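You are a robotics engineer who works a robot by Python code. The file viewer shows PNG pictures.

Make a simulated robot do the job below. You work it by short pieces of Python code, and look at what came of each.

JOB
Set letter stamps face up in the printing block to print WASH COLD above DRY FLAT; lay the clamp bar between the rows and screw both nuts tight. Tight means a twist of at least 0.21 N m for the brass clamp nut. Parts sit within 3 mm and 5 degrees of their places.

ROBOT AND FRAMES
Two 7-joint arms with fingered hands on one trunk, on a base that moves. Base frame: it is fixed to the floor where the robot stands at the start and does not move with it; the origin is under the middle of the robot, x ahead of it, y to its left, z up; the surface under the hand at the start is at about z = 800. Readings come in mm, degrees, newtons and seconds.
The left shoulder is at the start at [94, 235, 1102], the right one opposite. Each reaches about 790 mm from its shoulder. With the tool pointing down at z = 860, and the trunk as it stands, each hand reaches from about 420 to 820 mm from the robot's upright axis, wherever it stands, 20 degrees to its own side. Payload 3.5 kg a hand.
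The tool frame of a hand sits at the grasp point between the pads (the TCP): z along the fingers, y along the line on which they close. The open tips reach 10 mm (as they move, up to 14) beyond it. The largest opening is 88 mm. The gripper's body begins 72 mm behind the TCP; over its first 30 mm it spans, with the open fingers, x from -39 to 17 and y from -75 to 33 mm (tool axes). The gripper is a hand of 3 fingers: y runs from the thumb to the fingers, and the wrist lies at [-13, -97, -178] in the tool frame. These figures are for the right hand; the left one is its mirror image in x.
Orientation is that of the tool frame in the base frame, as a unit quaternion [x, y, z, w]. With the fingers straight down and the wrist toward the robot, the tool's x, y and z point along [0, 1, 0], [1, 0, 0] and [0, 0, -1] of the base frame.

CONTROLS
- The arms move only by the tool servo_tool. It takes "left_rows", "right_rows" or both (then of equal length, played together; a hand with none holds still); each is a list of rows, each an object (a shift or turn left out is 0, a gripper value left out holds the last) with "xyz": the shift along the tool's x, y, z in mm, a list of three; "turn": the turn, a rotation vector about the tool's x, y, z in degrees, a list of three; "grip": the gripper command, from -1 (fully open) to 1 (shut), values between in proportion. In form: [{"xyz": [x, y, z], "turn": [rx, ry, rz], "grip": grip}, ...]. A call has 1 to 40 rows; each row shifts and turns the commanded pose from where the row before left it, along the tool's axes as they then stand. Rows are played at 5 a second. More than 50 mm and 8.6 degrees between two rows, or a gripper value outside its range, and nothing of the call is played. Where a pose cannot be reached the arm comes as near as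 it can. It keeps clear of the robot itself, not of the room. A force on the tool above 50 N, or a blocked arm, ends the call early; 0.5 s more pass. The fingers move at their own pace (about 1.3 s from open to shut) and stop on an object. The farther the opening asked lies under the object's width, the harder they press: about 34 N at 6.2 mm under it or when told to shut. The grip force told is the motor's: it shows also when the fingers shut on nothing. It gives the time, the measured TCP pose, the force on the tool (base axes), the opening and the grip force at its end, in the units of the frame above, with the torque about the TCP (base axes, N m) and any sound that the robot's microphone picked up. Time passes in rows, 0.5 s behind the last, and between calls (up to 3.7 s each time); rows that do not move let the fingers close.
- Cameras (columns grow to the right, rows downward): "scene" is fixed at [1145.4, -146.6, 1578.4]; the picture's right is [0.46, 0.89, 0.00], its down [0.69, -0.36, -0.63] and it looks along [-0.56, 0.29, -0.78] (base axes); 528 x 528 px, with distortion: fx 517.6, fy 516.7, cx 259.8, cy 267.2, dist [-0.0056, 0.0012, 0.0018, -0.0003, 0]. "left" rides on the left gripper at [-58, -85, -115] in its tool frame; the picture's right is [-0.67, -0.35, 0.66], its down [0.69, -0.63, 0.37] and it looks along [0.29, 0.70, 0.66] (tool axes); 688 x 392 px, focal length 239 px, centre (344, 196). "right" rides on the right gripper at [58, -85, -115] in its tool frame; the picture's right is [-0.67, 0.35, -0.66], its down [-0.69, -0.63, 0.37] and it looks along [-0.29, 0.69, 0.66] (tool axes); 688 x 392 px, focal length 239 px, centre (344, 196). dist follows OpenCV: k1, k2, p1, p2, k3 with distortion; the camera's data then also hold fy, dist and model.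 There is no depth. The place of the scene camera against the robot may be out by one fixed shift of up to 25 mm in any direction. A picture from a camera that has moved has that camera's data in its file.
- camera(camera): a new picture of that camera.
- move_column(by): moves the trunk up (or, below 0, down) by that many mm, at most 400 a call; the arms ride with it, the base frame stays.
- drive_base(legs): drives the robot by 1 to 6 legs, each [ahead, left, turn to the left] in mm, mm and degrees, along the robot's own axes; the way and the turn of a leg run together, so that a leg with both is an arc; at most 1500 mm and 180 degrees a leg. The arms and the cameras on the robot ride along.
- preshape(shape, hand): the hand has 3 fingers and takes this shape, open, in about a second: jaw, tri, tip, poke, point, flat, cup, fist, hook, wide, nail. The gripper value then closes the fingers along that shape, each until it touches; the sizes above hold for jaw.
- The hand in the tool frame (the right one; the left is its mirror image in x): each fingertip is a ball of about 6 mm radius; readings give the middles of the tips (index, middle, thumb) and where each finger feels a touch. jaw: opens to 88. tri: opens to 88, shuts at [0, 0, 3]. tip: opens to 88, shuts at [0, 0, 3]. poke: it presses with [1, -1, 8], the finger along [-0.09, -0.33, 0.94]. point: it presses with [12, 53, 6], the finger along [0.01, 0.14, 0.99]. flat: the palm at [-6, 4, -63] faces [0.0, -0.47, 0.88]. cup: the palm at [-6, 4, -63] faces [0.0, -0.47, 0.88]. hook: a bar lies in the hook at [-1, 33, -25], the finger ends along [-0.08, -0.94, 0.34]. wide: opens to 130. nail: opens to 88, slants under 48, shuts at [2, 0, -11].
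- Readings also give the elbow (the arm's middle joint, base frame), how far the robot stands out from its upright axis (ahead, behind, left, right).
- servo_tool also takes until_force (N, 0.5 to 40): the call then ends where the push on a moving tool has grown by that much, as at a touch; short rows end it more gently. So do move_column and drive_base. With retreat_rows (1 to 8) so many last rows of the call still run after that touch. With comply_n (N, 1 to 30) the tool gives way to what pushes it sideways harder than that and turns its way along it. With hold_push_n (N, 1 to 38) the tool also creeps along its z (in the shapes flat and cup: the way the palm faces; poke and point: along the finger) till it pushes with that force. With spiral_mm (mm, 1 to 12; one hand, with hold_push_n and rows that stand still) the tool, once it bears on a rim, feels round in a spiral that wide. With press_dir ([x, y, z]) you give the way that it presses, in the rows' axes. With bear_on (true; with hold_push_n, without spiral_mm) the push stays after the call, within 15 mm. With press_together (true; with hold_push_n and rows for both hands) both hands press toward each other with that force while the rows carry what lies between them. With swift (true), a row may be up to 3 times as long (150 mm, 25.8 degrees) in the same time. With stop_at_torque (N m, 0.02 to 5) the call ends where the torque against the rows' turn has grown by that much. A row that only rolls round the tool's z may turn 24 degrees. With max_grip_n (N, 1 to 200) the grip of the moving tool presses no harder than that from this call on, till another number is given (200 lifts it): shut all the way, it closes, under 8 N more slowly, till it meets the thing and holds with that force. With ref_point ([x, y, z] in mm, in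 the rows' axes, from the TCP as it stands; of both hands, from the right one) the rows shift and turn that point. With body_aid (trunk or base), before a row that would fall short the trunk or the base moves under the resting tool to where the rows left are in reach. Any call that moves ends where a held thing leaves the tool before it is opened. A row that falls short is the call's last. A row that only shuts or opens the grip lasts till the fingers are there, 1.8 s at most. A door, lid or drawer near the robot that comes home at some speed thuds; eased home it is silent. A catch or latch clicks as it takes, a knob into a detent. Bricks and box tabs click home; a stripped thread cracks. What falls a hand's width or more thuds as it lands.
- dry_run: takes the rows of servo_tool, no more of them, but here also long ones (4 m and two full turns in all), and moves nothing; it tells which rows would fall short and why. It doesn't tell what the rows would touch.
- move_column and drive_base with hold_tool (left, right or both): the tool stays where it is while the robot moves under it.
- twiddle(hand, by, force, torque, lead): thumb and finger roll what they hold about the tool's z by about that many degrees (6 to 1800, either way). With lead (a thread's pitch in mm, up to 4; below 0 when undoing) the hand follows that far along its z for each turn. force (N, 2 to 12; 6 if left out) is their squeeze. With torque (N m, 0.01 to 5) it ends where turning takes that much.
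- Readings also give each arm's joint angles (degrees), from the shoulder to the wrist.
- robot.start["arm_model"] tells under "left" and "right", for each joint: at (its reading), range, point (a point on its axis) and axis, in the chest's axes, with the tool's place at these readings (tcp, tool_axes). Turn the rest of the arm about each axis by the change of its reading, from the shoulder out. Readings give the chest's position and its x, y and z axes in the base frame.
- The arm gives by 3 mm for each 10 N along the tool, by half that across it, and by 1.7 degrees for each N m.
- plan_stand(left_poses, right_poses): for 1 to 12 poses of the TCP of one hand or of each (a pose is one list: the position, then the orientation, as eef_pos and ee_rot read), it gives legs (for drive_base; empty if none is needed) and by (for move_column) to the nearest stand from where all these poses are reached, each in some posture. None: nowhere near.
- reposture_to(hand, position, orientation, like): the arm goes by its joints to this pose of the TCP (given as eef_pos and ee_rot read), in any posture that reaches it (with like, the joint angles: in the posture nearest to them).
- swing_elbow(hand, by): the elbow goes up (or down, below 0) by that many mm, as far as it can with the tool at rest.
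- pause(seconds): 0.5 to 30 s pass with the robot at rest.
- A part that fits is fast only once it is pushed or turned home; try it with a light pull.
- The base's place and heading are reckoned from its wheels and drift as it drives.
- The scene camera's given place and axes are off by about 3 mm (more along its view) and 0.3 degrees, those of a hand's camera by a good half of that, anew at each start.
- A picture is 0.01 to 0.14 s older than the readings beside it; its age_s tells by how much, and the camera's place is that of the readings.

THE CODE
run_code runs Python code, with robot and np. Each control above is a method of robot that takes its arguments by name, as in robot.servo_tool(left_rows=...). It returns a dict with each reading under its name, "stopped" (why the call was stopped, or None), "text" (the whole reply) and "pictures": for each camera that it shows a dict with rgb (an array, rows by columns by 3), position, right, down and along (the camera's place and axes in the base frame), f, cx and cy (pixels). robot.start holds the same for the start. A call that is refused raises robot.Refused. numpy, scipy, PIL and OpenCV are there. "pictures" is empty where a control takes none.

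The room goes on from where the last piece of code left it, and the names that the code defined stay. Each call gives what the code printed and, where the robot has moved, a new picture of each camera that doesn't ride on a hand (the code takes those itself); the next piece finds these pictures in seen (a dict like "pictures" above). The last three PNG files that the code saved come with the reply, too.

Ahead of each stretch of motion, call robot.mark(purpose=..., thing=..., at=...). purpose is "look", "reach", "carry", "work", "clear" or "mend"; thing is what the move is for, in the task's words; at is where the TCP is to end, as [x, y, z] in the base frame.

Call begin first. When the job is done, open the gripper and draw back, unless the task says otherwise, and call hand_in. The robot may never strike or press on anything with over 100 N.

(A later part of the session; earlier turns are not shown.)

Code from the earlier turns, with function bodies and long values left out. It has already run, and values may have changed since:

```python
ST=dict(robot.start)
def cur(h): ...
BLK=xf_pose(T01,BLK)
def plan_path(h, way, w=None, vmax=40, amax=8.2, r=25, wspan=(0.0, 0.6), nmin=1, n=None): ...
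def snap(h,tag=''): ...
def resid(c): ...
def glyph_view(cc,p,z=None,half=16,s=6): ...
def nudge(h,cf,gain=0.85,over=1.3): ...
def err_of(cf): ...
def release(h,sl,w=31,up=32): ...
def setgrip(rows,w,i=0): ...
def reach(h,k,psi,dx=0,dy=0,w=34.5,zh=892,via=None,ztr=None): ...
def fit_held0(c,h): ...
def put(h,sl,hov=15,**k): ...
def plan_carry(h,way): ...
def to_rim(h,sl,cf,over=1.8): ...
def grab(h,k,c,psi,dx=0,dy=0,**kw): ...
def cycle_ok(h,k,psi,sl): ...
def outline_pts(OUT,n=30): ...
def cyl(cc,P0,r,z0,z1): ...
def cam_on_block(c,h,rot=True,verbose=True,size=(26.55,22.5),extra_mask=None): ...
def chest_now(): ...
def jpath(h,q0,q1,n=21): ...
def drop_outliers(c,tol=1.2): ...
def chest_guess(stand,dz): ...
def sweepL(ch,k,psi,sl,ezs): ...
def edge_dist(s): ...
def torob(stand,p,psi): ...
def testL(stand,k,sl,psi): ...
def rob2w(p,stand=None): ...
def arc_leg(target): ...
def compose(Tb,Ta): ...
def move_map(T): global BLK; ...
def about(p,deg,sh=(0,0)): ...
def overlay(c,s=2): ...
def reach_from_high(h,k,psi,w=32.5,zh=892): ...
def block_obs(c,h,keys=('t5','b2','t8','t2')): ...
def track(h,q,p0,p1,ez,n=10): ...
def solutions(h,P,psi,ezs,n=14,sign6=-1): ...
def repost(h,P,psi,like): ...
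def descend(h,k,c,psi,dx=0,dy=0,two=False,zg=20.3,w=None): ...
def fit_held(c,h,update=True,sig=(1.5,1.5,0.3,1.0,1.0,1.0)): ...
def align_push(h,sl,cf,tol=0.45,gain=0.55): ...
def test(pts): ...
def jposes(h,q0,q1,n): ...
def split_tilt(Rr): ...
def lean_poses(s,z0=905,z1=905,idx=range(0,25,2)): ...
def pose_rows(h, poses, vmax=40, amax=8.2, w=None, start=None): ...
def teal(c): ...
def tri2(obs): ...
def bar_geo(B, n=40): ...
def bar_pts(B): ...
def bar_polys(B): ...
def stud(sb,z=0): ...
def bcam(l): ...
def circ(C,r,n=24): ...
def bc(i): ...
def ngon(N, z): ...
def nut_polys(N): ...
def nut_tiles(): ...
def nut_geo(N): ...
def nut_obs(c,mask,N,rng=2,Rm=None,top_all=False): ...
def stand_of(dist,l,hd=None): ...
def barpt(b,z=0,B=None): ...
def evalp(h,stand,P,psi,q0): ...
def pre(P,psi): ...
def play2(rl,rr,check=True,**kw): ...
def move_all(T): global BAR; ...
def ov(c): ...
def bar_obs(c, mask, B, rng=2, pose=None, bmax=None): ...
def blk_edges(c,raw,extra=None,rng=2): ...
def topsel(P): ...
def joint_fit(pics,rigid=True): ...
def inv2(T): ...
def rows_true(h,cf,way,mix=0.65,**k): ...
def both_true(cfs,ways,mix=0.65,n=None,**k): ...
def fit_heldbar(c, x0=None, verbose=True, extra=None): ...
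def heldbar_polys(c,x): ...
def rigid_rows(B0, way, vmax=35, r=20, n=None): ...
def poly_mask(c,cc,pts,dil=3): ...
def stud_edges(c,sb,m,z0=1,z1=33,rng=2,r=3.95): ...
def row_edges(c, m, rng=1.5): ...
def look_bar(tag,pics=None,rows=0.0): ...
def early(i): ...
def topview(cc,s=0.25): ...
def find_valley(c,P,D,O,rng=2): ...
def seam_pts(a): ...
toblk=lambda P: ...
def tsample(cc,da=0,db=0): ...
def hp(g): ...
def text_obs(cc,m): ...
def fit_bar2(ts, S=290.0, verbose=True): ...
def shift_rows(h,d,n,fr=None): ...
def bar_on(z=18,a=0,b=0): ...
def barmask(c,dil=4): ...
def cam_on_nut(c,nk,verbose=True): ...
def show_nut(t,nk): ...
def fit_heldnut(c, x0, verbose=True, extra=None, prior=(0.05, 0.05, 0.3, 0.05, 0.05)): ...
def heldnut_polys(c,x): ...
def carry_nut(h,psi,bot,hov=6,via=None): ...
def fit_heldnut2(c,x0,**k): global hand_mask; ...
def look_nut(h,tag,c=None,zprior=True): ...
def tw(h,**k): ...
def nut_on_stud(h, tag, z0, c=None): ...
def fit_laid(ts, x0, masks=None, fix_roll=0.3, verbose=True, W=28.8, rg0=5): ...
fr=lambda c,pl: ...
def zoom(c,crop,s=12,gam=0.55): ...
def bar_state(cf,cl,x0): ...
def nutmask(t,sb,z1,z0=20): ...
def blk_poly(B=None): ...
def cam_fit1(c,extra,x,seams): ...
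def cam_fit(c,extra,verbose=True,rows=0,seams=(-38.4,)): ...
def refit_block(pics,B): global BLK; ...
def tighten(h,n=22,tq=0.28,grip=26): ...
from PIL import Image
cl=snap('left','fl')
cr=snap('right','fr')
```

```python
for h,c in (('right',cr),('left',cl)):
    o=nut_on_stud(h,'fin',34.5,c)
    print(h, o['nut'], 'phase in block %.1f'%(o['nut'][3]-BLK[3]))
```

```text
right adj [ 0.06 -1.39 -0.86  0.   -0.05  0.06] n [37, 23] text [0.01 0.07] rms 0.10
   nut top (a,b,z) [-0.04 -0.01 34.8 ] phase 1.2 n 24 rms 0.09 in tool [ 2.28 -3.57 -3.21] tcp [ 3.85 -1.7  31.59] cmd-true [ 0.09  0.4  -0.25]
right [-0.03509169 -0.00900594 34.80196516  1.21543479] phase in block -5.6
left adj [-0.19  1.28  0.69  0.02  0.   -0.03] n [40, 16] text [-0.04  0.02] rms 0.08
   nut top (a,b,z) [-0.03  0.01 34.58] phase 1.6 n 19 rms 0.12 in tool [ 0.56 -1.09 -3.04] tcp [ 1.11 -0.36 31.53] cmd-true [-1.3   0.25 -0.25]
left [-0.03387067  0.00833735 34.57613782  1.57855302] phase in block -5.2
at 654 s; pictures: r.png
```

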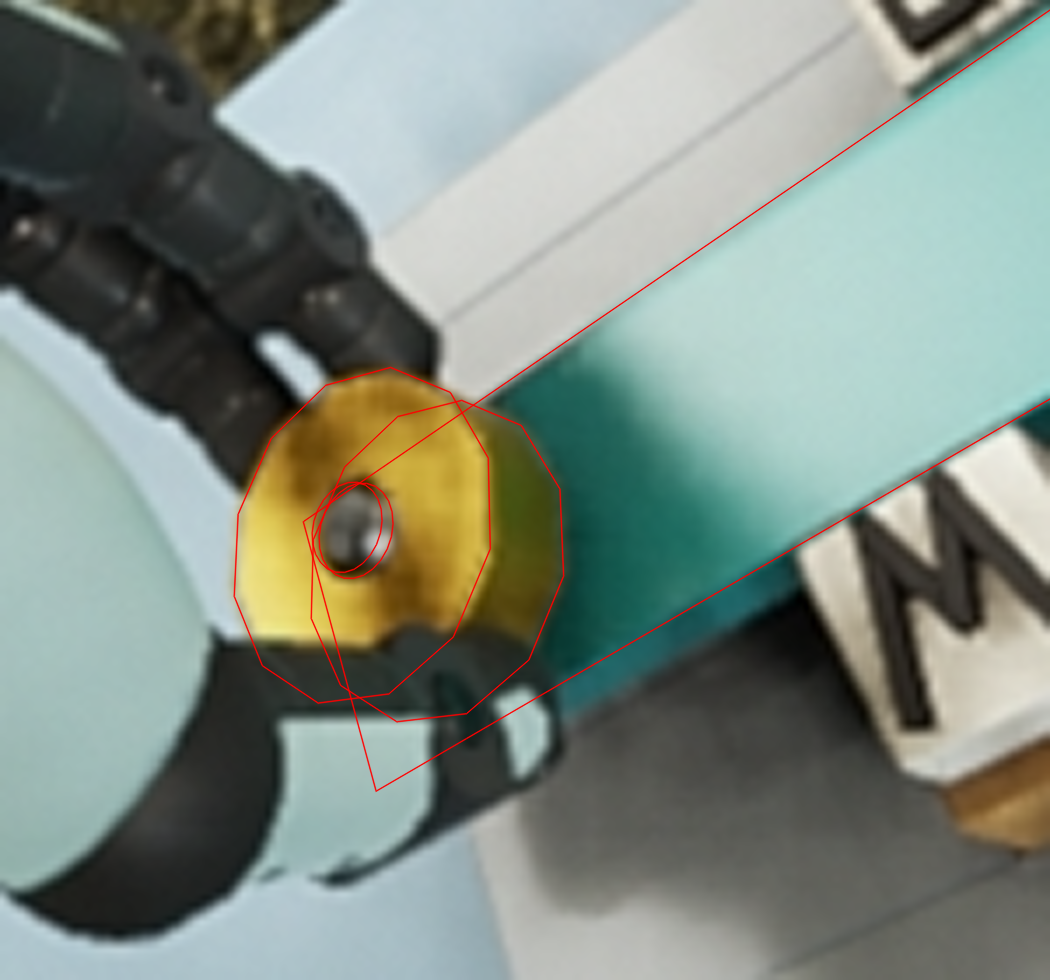

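```python
robot.mark(purpose='work', thing='left clamp nut', at=[844.8,210.6,852.4])
o=tighten('left',n=7,tq=0.24,grip=26)
```

```text
left t 655.1 stop None pos [844.8 210.3 852.7] psi 16.42 tilt [-0.32 -0.05] F [-2.6, -2.2, -0.5] w 18.9 gf 26.2 q [ 98  32 -92  48  88 -61  75] elb [ 485  297 1097]
   | left_mean force: [-3.04, -1.83, -0.03] | left_touch: [[-6.1, 13.2, 4.1], [5.7, 13.2, 3.5], [-0.2, -16.2, 1.7]] | right_mean force: [-0.15, -0.1, -0.32] | left joints allow a turn about the tool's z of: [50.0, -30.0]
   torque before [-0.01  0.    0.05] tips [[-7.2, 14.7, 4.1], [6.3, 16.3, 2.4], [-0.7, -18.8, 1.4]]
left t 658.2 stop stopped in row 7 (left hand): the torque grew by the amount asked; the commanded pose is now the measured one pos [844.7 212.  853.7] psi 5.75 tilt [0. 0.] F [1.3, 2.2, 0.7] w 16.6 gf 25.8 q [ 96  35 -89  50  89 -56  60] elb [ 480  314 1097]
   | left_touch: [[-8.0, 13.5, 3.5], [4.7, 12.3, 4.0], [-3.1, -16.2, 1.8]] | left joints allow a turn about the tool's z of: [40.0, -40.0] | stopped in row 7 (left hand): the torque grew by the amount asked; the commanded pose is now the measured one
   torque at stop [ 0.03 -0.04  0.27] turned 10.7 tips [[-9.0, 15.4, 3.6], [6.5, 15.0, 2.7], [-2.4, -18.8, 1.9]]
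left t 659.6 stop None pos [844.5 211.8 853.8] psi 5.43 tilt [-0.08  0.08] F [-0.4, -0.2, -0.2] w 44.2 gf 0.1 q [ 96  35 -89  50  89 -55  60] elb [ 480  314 1097]
   | left_mean force: [0.55, 0.52, 0.09] | right_mean force: [0.05, 0.11, 0.06] | left joints allow a turn about the tool's z of: [40.0, -40.0]
at 660 s; pictures: scene
```

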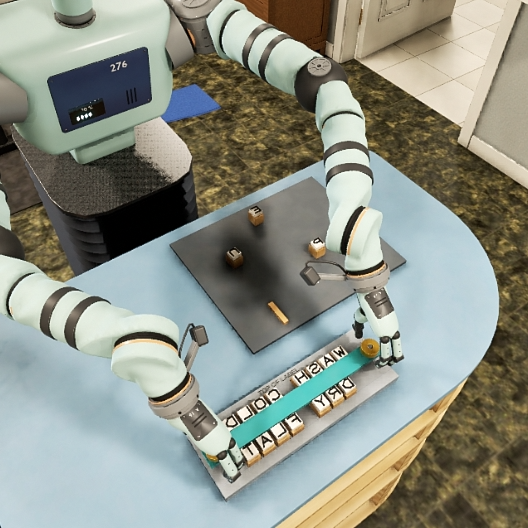

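```python
cl=snap('left','fl'); cr=snap('right','fr')
refit_block([cl,cr],BLK)
for h,c in (('right',cr),('left',cl)):
    o=nut_on_stud(h,'fin',34.5,c)
    print(h, o['nut'], 'phase in block %.1f'%(o['nut'][3]-BLK[3]))
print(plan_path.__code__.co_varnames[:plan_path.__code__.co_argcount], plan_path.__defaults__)
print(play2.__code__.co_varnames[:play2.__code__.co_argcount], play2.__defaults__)
rl=plan_path('left',[(844.5,211.8,905,5.4),(770,250,950,5.4)],n=10)
rr=plan_path('right',[(882.4,-79.5,905,15.9),(800,-150,950,10)],n=10)
print(len(rl),len(rr))
for r in rl: print({k:np.round(v,1).tolist() for k,v in r.items()})
for r in rr: print({k:np.round(v,1).tolist() for k,v in r.items()})
print(robot.dry_run(left_rows=rl,right_rows=rr)['text'][:800])
```

```text
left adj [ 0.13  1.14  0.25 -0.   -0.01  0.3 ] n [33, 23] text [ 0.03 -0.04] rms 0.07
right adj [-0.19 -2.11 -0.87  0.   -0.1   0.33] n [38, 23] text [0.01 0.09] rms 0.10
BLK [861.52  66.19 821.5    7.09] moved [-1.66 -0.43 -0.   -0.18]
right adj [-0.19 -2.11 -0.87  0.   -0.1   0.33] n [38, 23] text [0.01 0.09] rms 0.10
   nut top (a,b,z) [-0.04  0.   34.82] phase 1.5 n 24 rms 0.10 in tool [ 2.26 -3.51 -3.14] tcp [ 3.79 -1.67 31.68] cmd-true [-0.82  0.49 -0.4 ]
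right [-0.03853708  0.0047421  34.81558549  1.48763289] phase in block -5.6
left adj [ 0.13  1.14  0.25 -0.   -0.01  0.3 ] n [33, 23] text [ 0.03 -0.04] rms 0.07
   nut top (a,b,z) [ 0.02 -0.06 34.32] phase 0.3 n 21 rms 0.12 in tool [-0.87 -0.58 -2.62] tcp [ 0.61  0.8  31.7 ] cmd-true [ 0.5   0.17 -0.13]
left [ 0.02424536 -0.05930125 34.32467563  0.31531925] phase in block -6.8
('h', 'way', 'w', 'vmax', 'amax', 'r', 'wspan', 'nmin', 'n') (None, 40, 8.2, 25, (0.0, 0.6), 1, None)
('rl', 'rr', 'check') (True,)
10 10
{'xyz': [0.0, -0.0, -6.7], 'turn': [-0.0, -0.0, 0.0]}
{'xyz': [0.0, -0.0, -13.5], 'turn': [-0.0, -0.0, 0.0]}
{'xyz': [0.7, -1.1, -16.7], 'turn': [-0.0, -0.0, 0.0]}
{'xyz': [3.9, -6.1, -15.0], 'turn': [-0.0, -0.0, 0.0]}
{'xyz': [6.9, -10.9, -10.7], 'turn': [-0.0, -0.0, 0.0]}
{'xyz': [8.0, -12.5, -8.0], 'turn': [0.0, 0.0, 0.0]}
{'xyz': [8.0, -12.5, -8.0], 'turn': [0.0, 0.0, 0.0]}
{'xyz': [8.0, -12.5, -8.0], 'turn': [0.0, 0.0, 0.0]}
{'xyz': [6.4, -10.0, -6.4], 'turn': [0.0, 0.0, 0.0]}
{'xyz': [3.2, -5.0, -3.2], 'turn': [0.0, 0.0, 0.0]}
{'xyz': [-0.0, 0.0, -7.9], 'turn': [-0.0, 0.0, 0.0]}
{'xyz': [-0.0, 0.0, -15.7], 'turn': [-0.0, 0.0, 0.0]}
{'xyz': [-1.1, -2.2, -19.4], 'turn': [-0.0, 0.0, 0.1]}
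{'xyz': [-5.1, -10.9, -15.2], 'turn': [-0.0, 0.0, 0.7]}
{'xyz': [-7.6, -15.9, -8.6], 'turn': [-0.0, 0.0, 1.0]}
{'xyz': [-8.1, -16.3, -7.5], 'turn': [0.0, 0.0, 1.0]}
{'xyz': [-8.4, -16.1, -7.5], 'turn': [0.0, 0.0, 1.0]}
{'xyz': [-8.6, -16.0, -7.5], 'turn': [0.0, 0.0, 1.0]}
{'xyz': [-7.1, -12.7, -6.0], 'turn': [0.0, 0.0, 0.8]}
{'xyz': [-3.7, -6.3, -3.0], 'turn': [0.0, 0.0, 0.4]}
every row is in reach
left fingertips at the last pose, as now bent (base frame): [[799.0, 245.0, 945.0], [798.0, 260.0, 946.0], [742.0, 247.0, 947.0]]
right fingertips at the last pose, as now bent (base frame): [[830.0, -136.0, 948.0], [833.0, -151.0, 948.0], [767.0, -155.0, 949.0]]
at 660 s; pictures: scene, r.png
```

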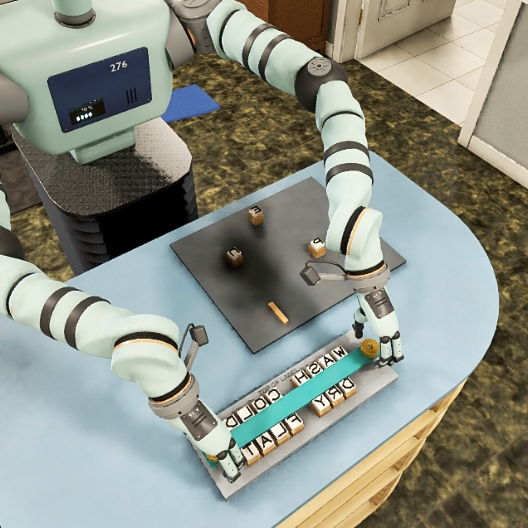

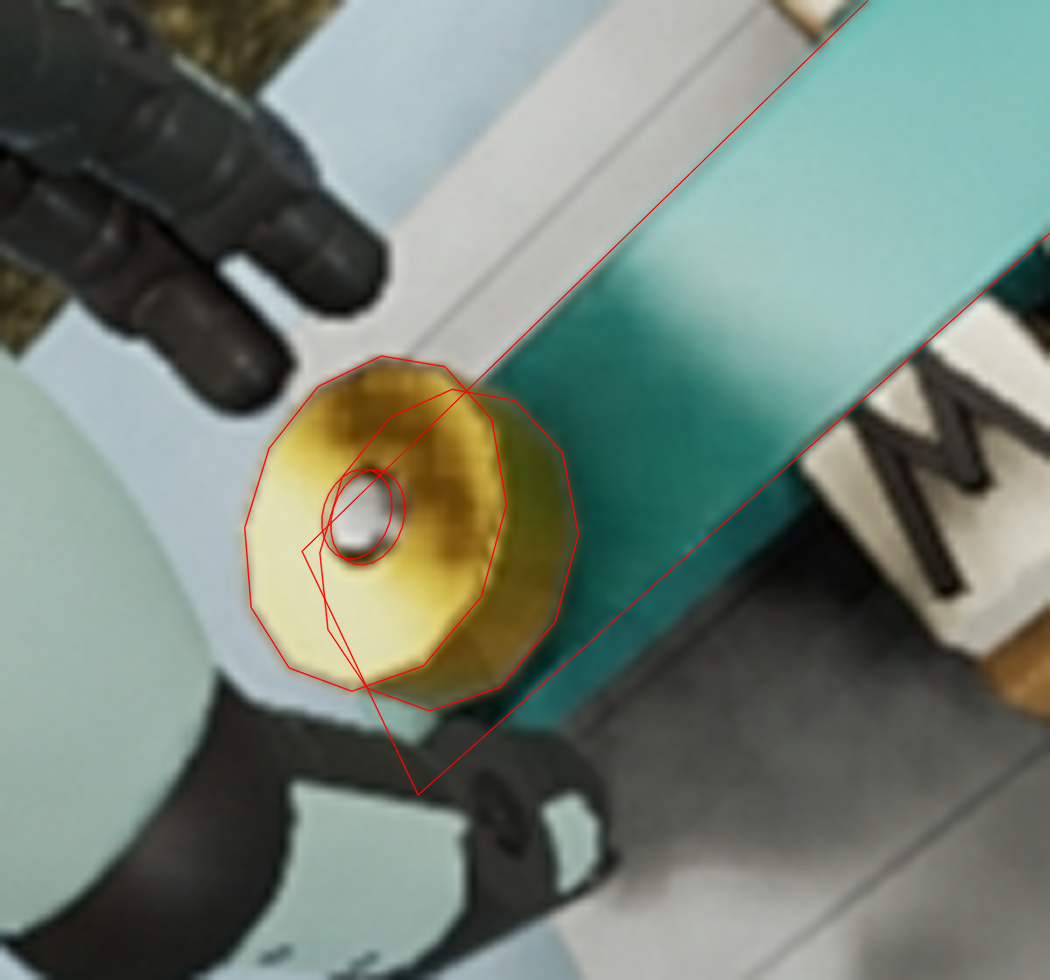

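```python
robot.mark(purpose='clear', thing='clamp nuts', at=[770,250,950])
for rows in (rl,rr):
    for i,r in enumerate(rows):
        if i>=3: r['grip']=-1
o=play2(rl,rr)
s1=robot.camera(camera='scene')['pictures']['scene']['rgb']
Image.fromarray(s1).crop((170,300,420,510)).resize((1250,1050),Image.LANCZOS).save('/tmp/fin_scene.png')
for c in ['left','right']:
    p=robot.camera(camera=c)
    Image.fromarray(p['pictures'][c]['rgb']).resize((1376,784),Image.LANCZOS).save(f'/tmp/fin_{c}.png')
```

```text
left t 662.6 stop None pos [769.  249.9 948.3] psi 5.43 tilt [-0.08  0.08] F [0.5, -0.1, -0.4] w 87.2 gf 0.0 q [104  58 -89  83  92 -66  73] elb [ 428  410 1168]
right t 662.6 stop None pos [ 798.3 -147.6  949.1] psi 10.14 tilt [ 0.26 -0.22] F [0.4, 0.5, -0.3] w 81.1 gf 0.1 q [ 75  54 -43  89  82 -94  70] elb [ 510 -381 1056]
   | left joints allow a turn about the tool's z of: [80.0, -90.0] | right joints allow a turn about the tool's z of: [80.0, -90.0]
at 664 s; pictures: scene, fin_scene.png, fin_left.png, fin_right.png
```

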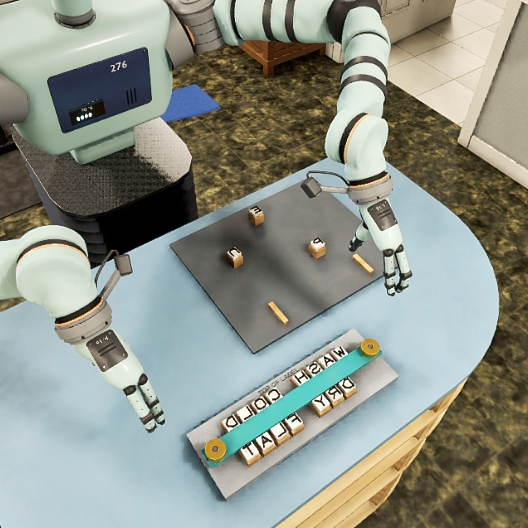

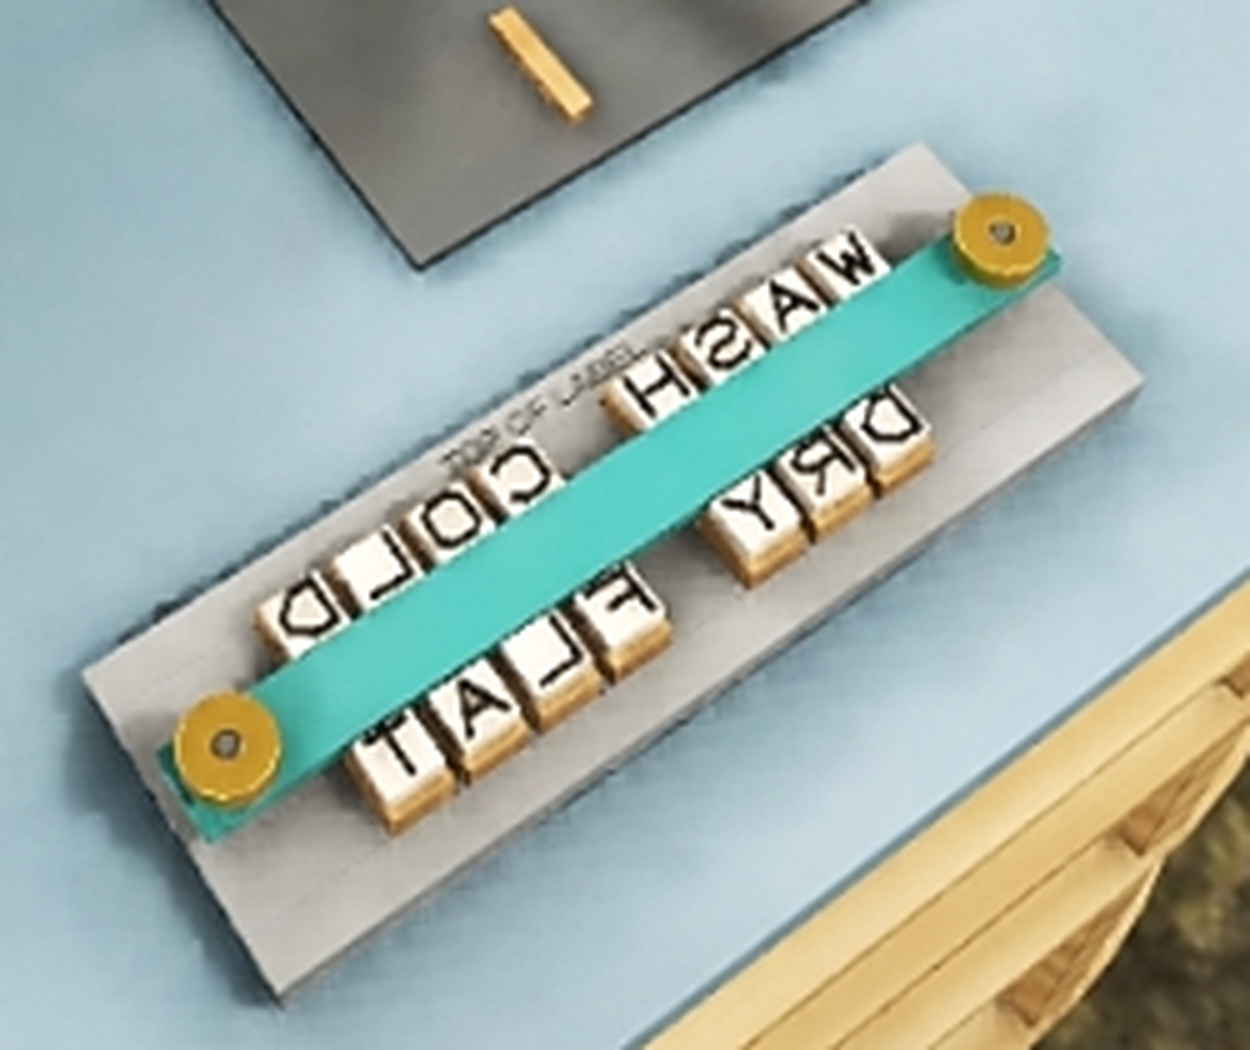

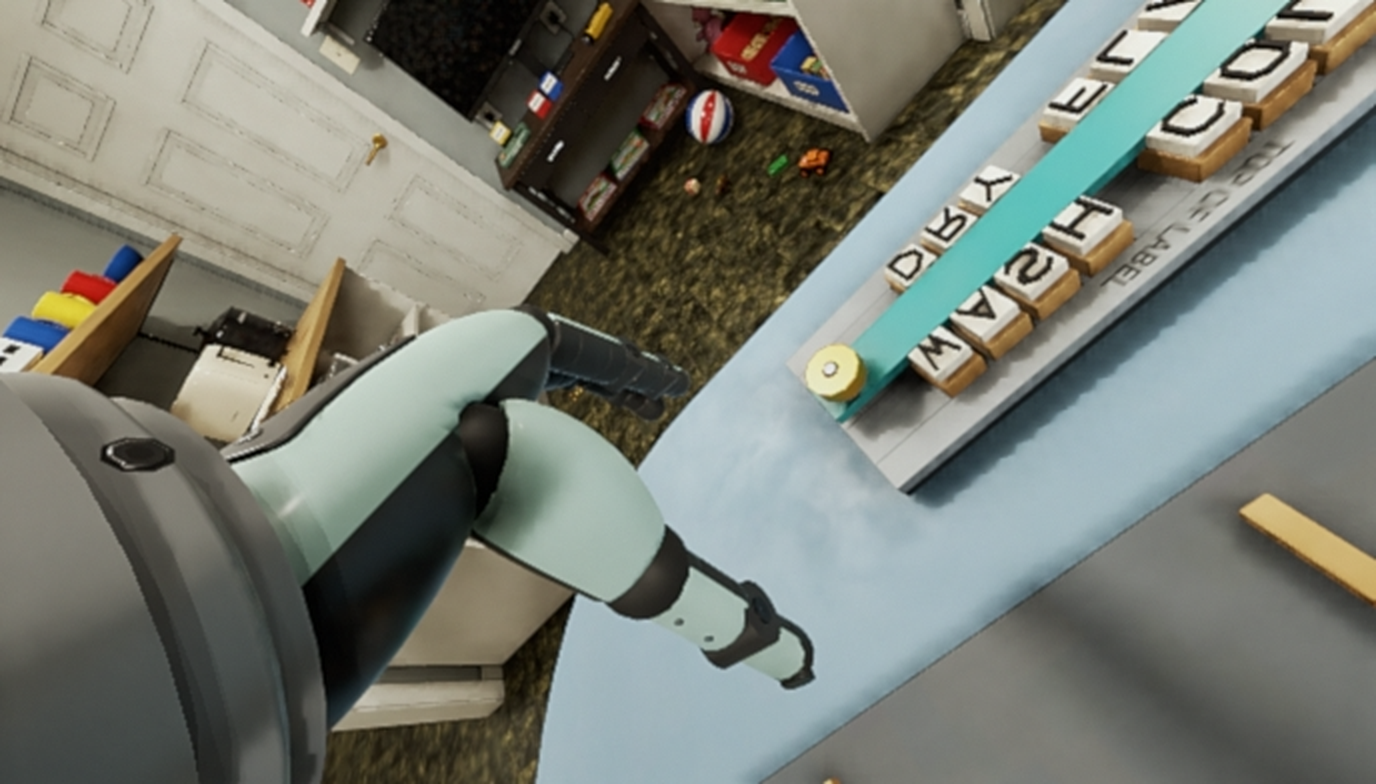

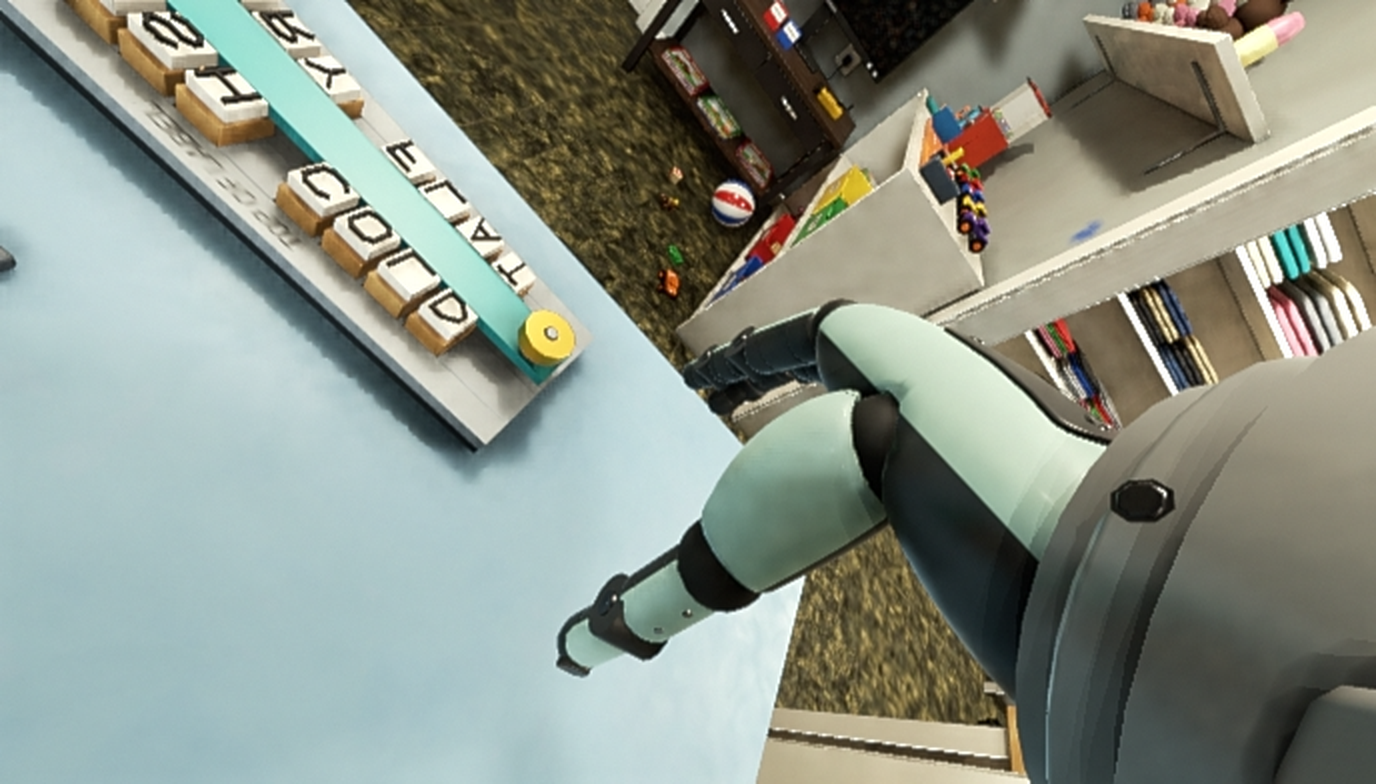

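Request:
hand_in()

```text
Handed in.
```

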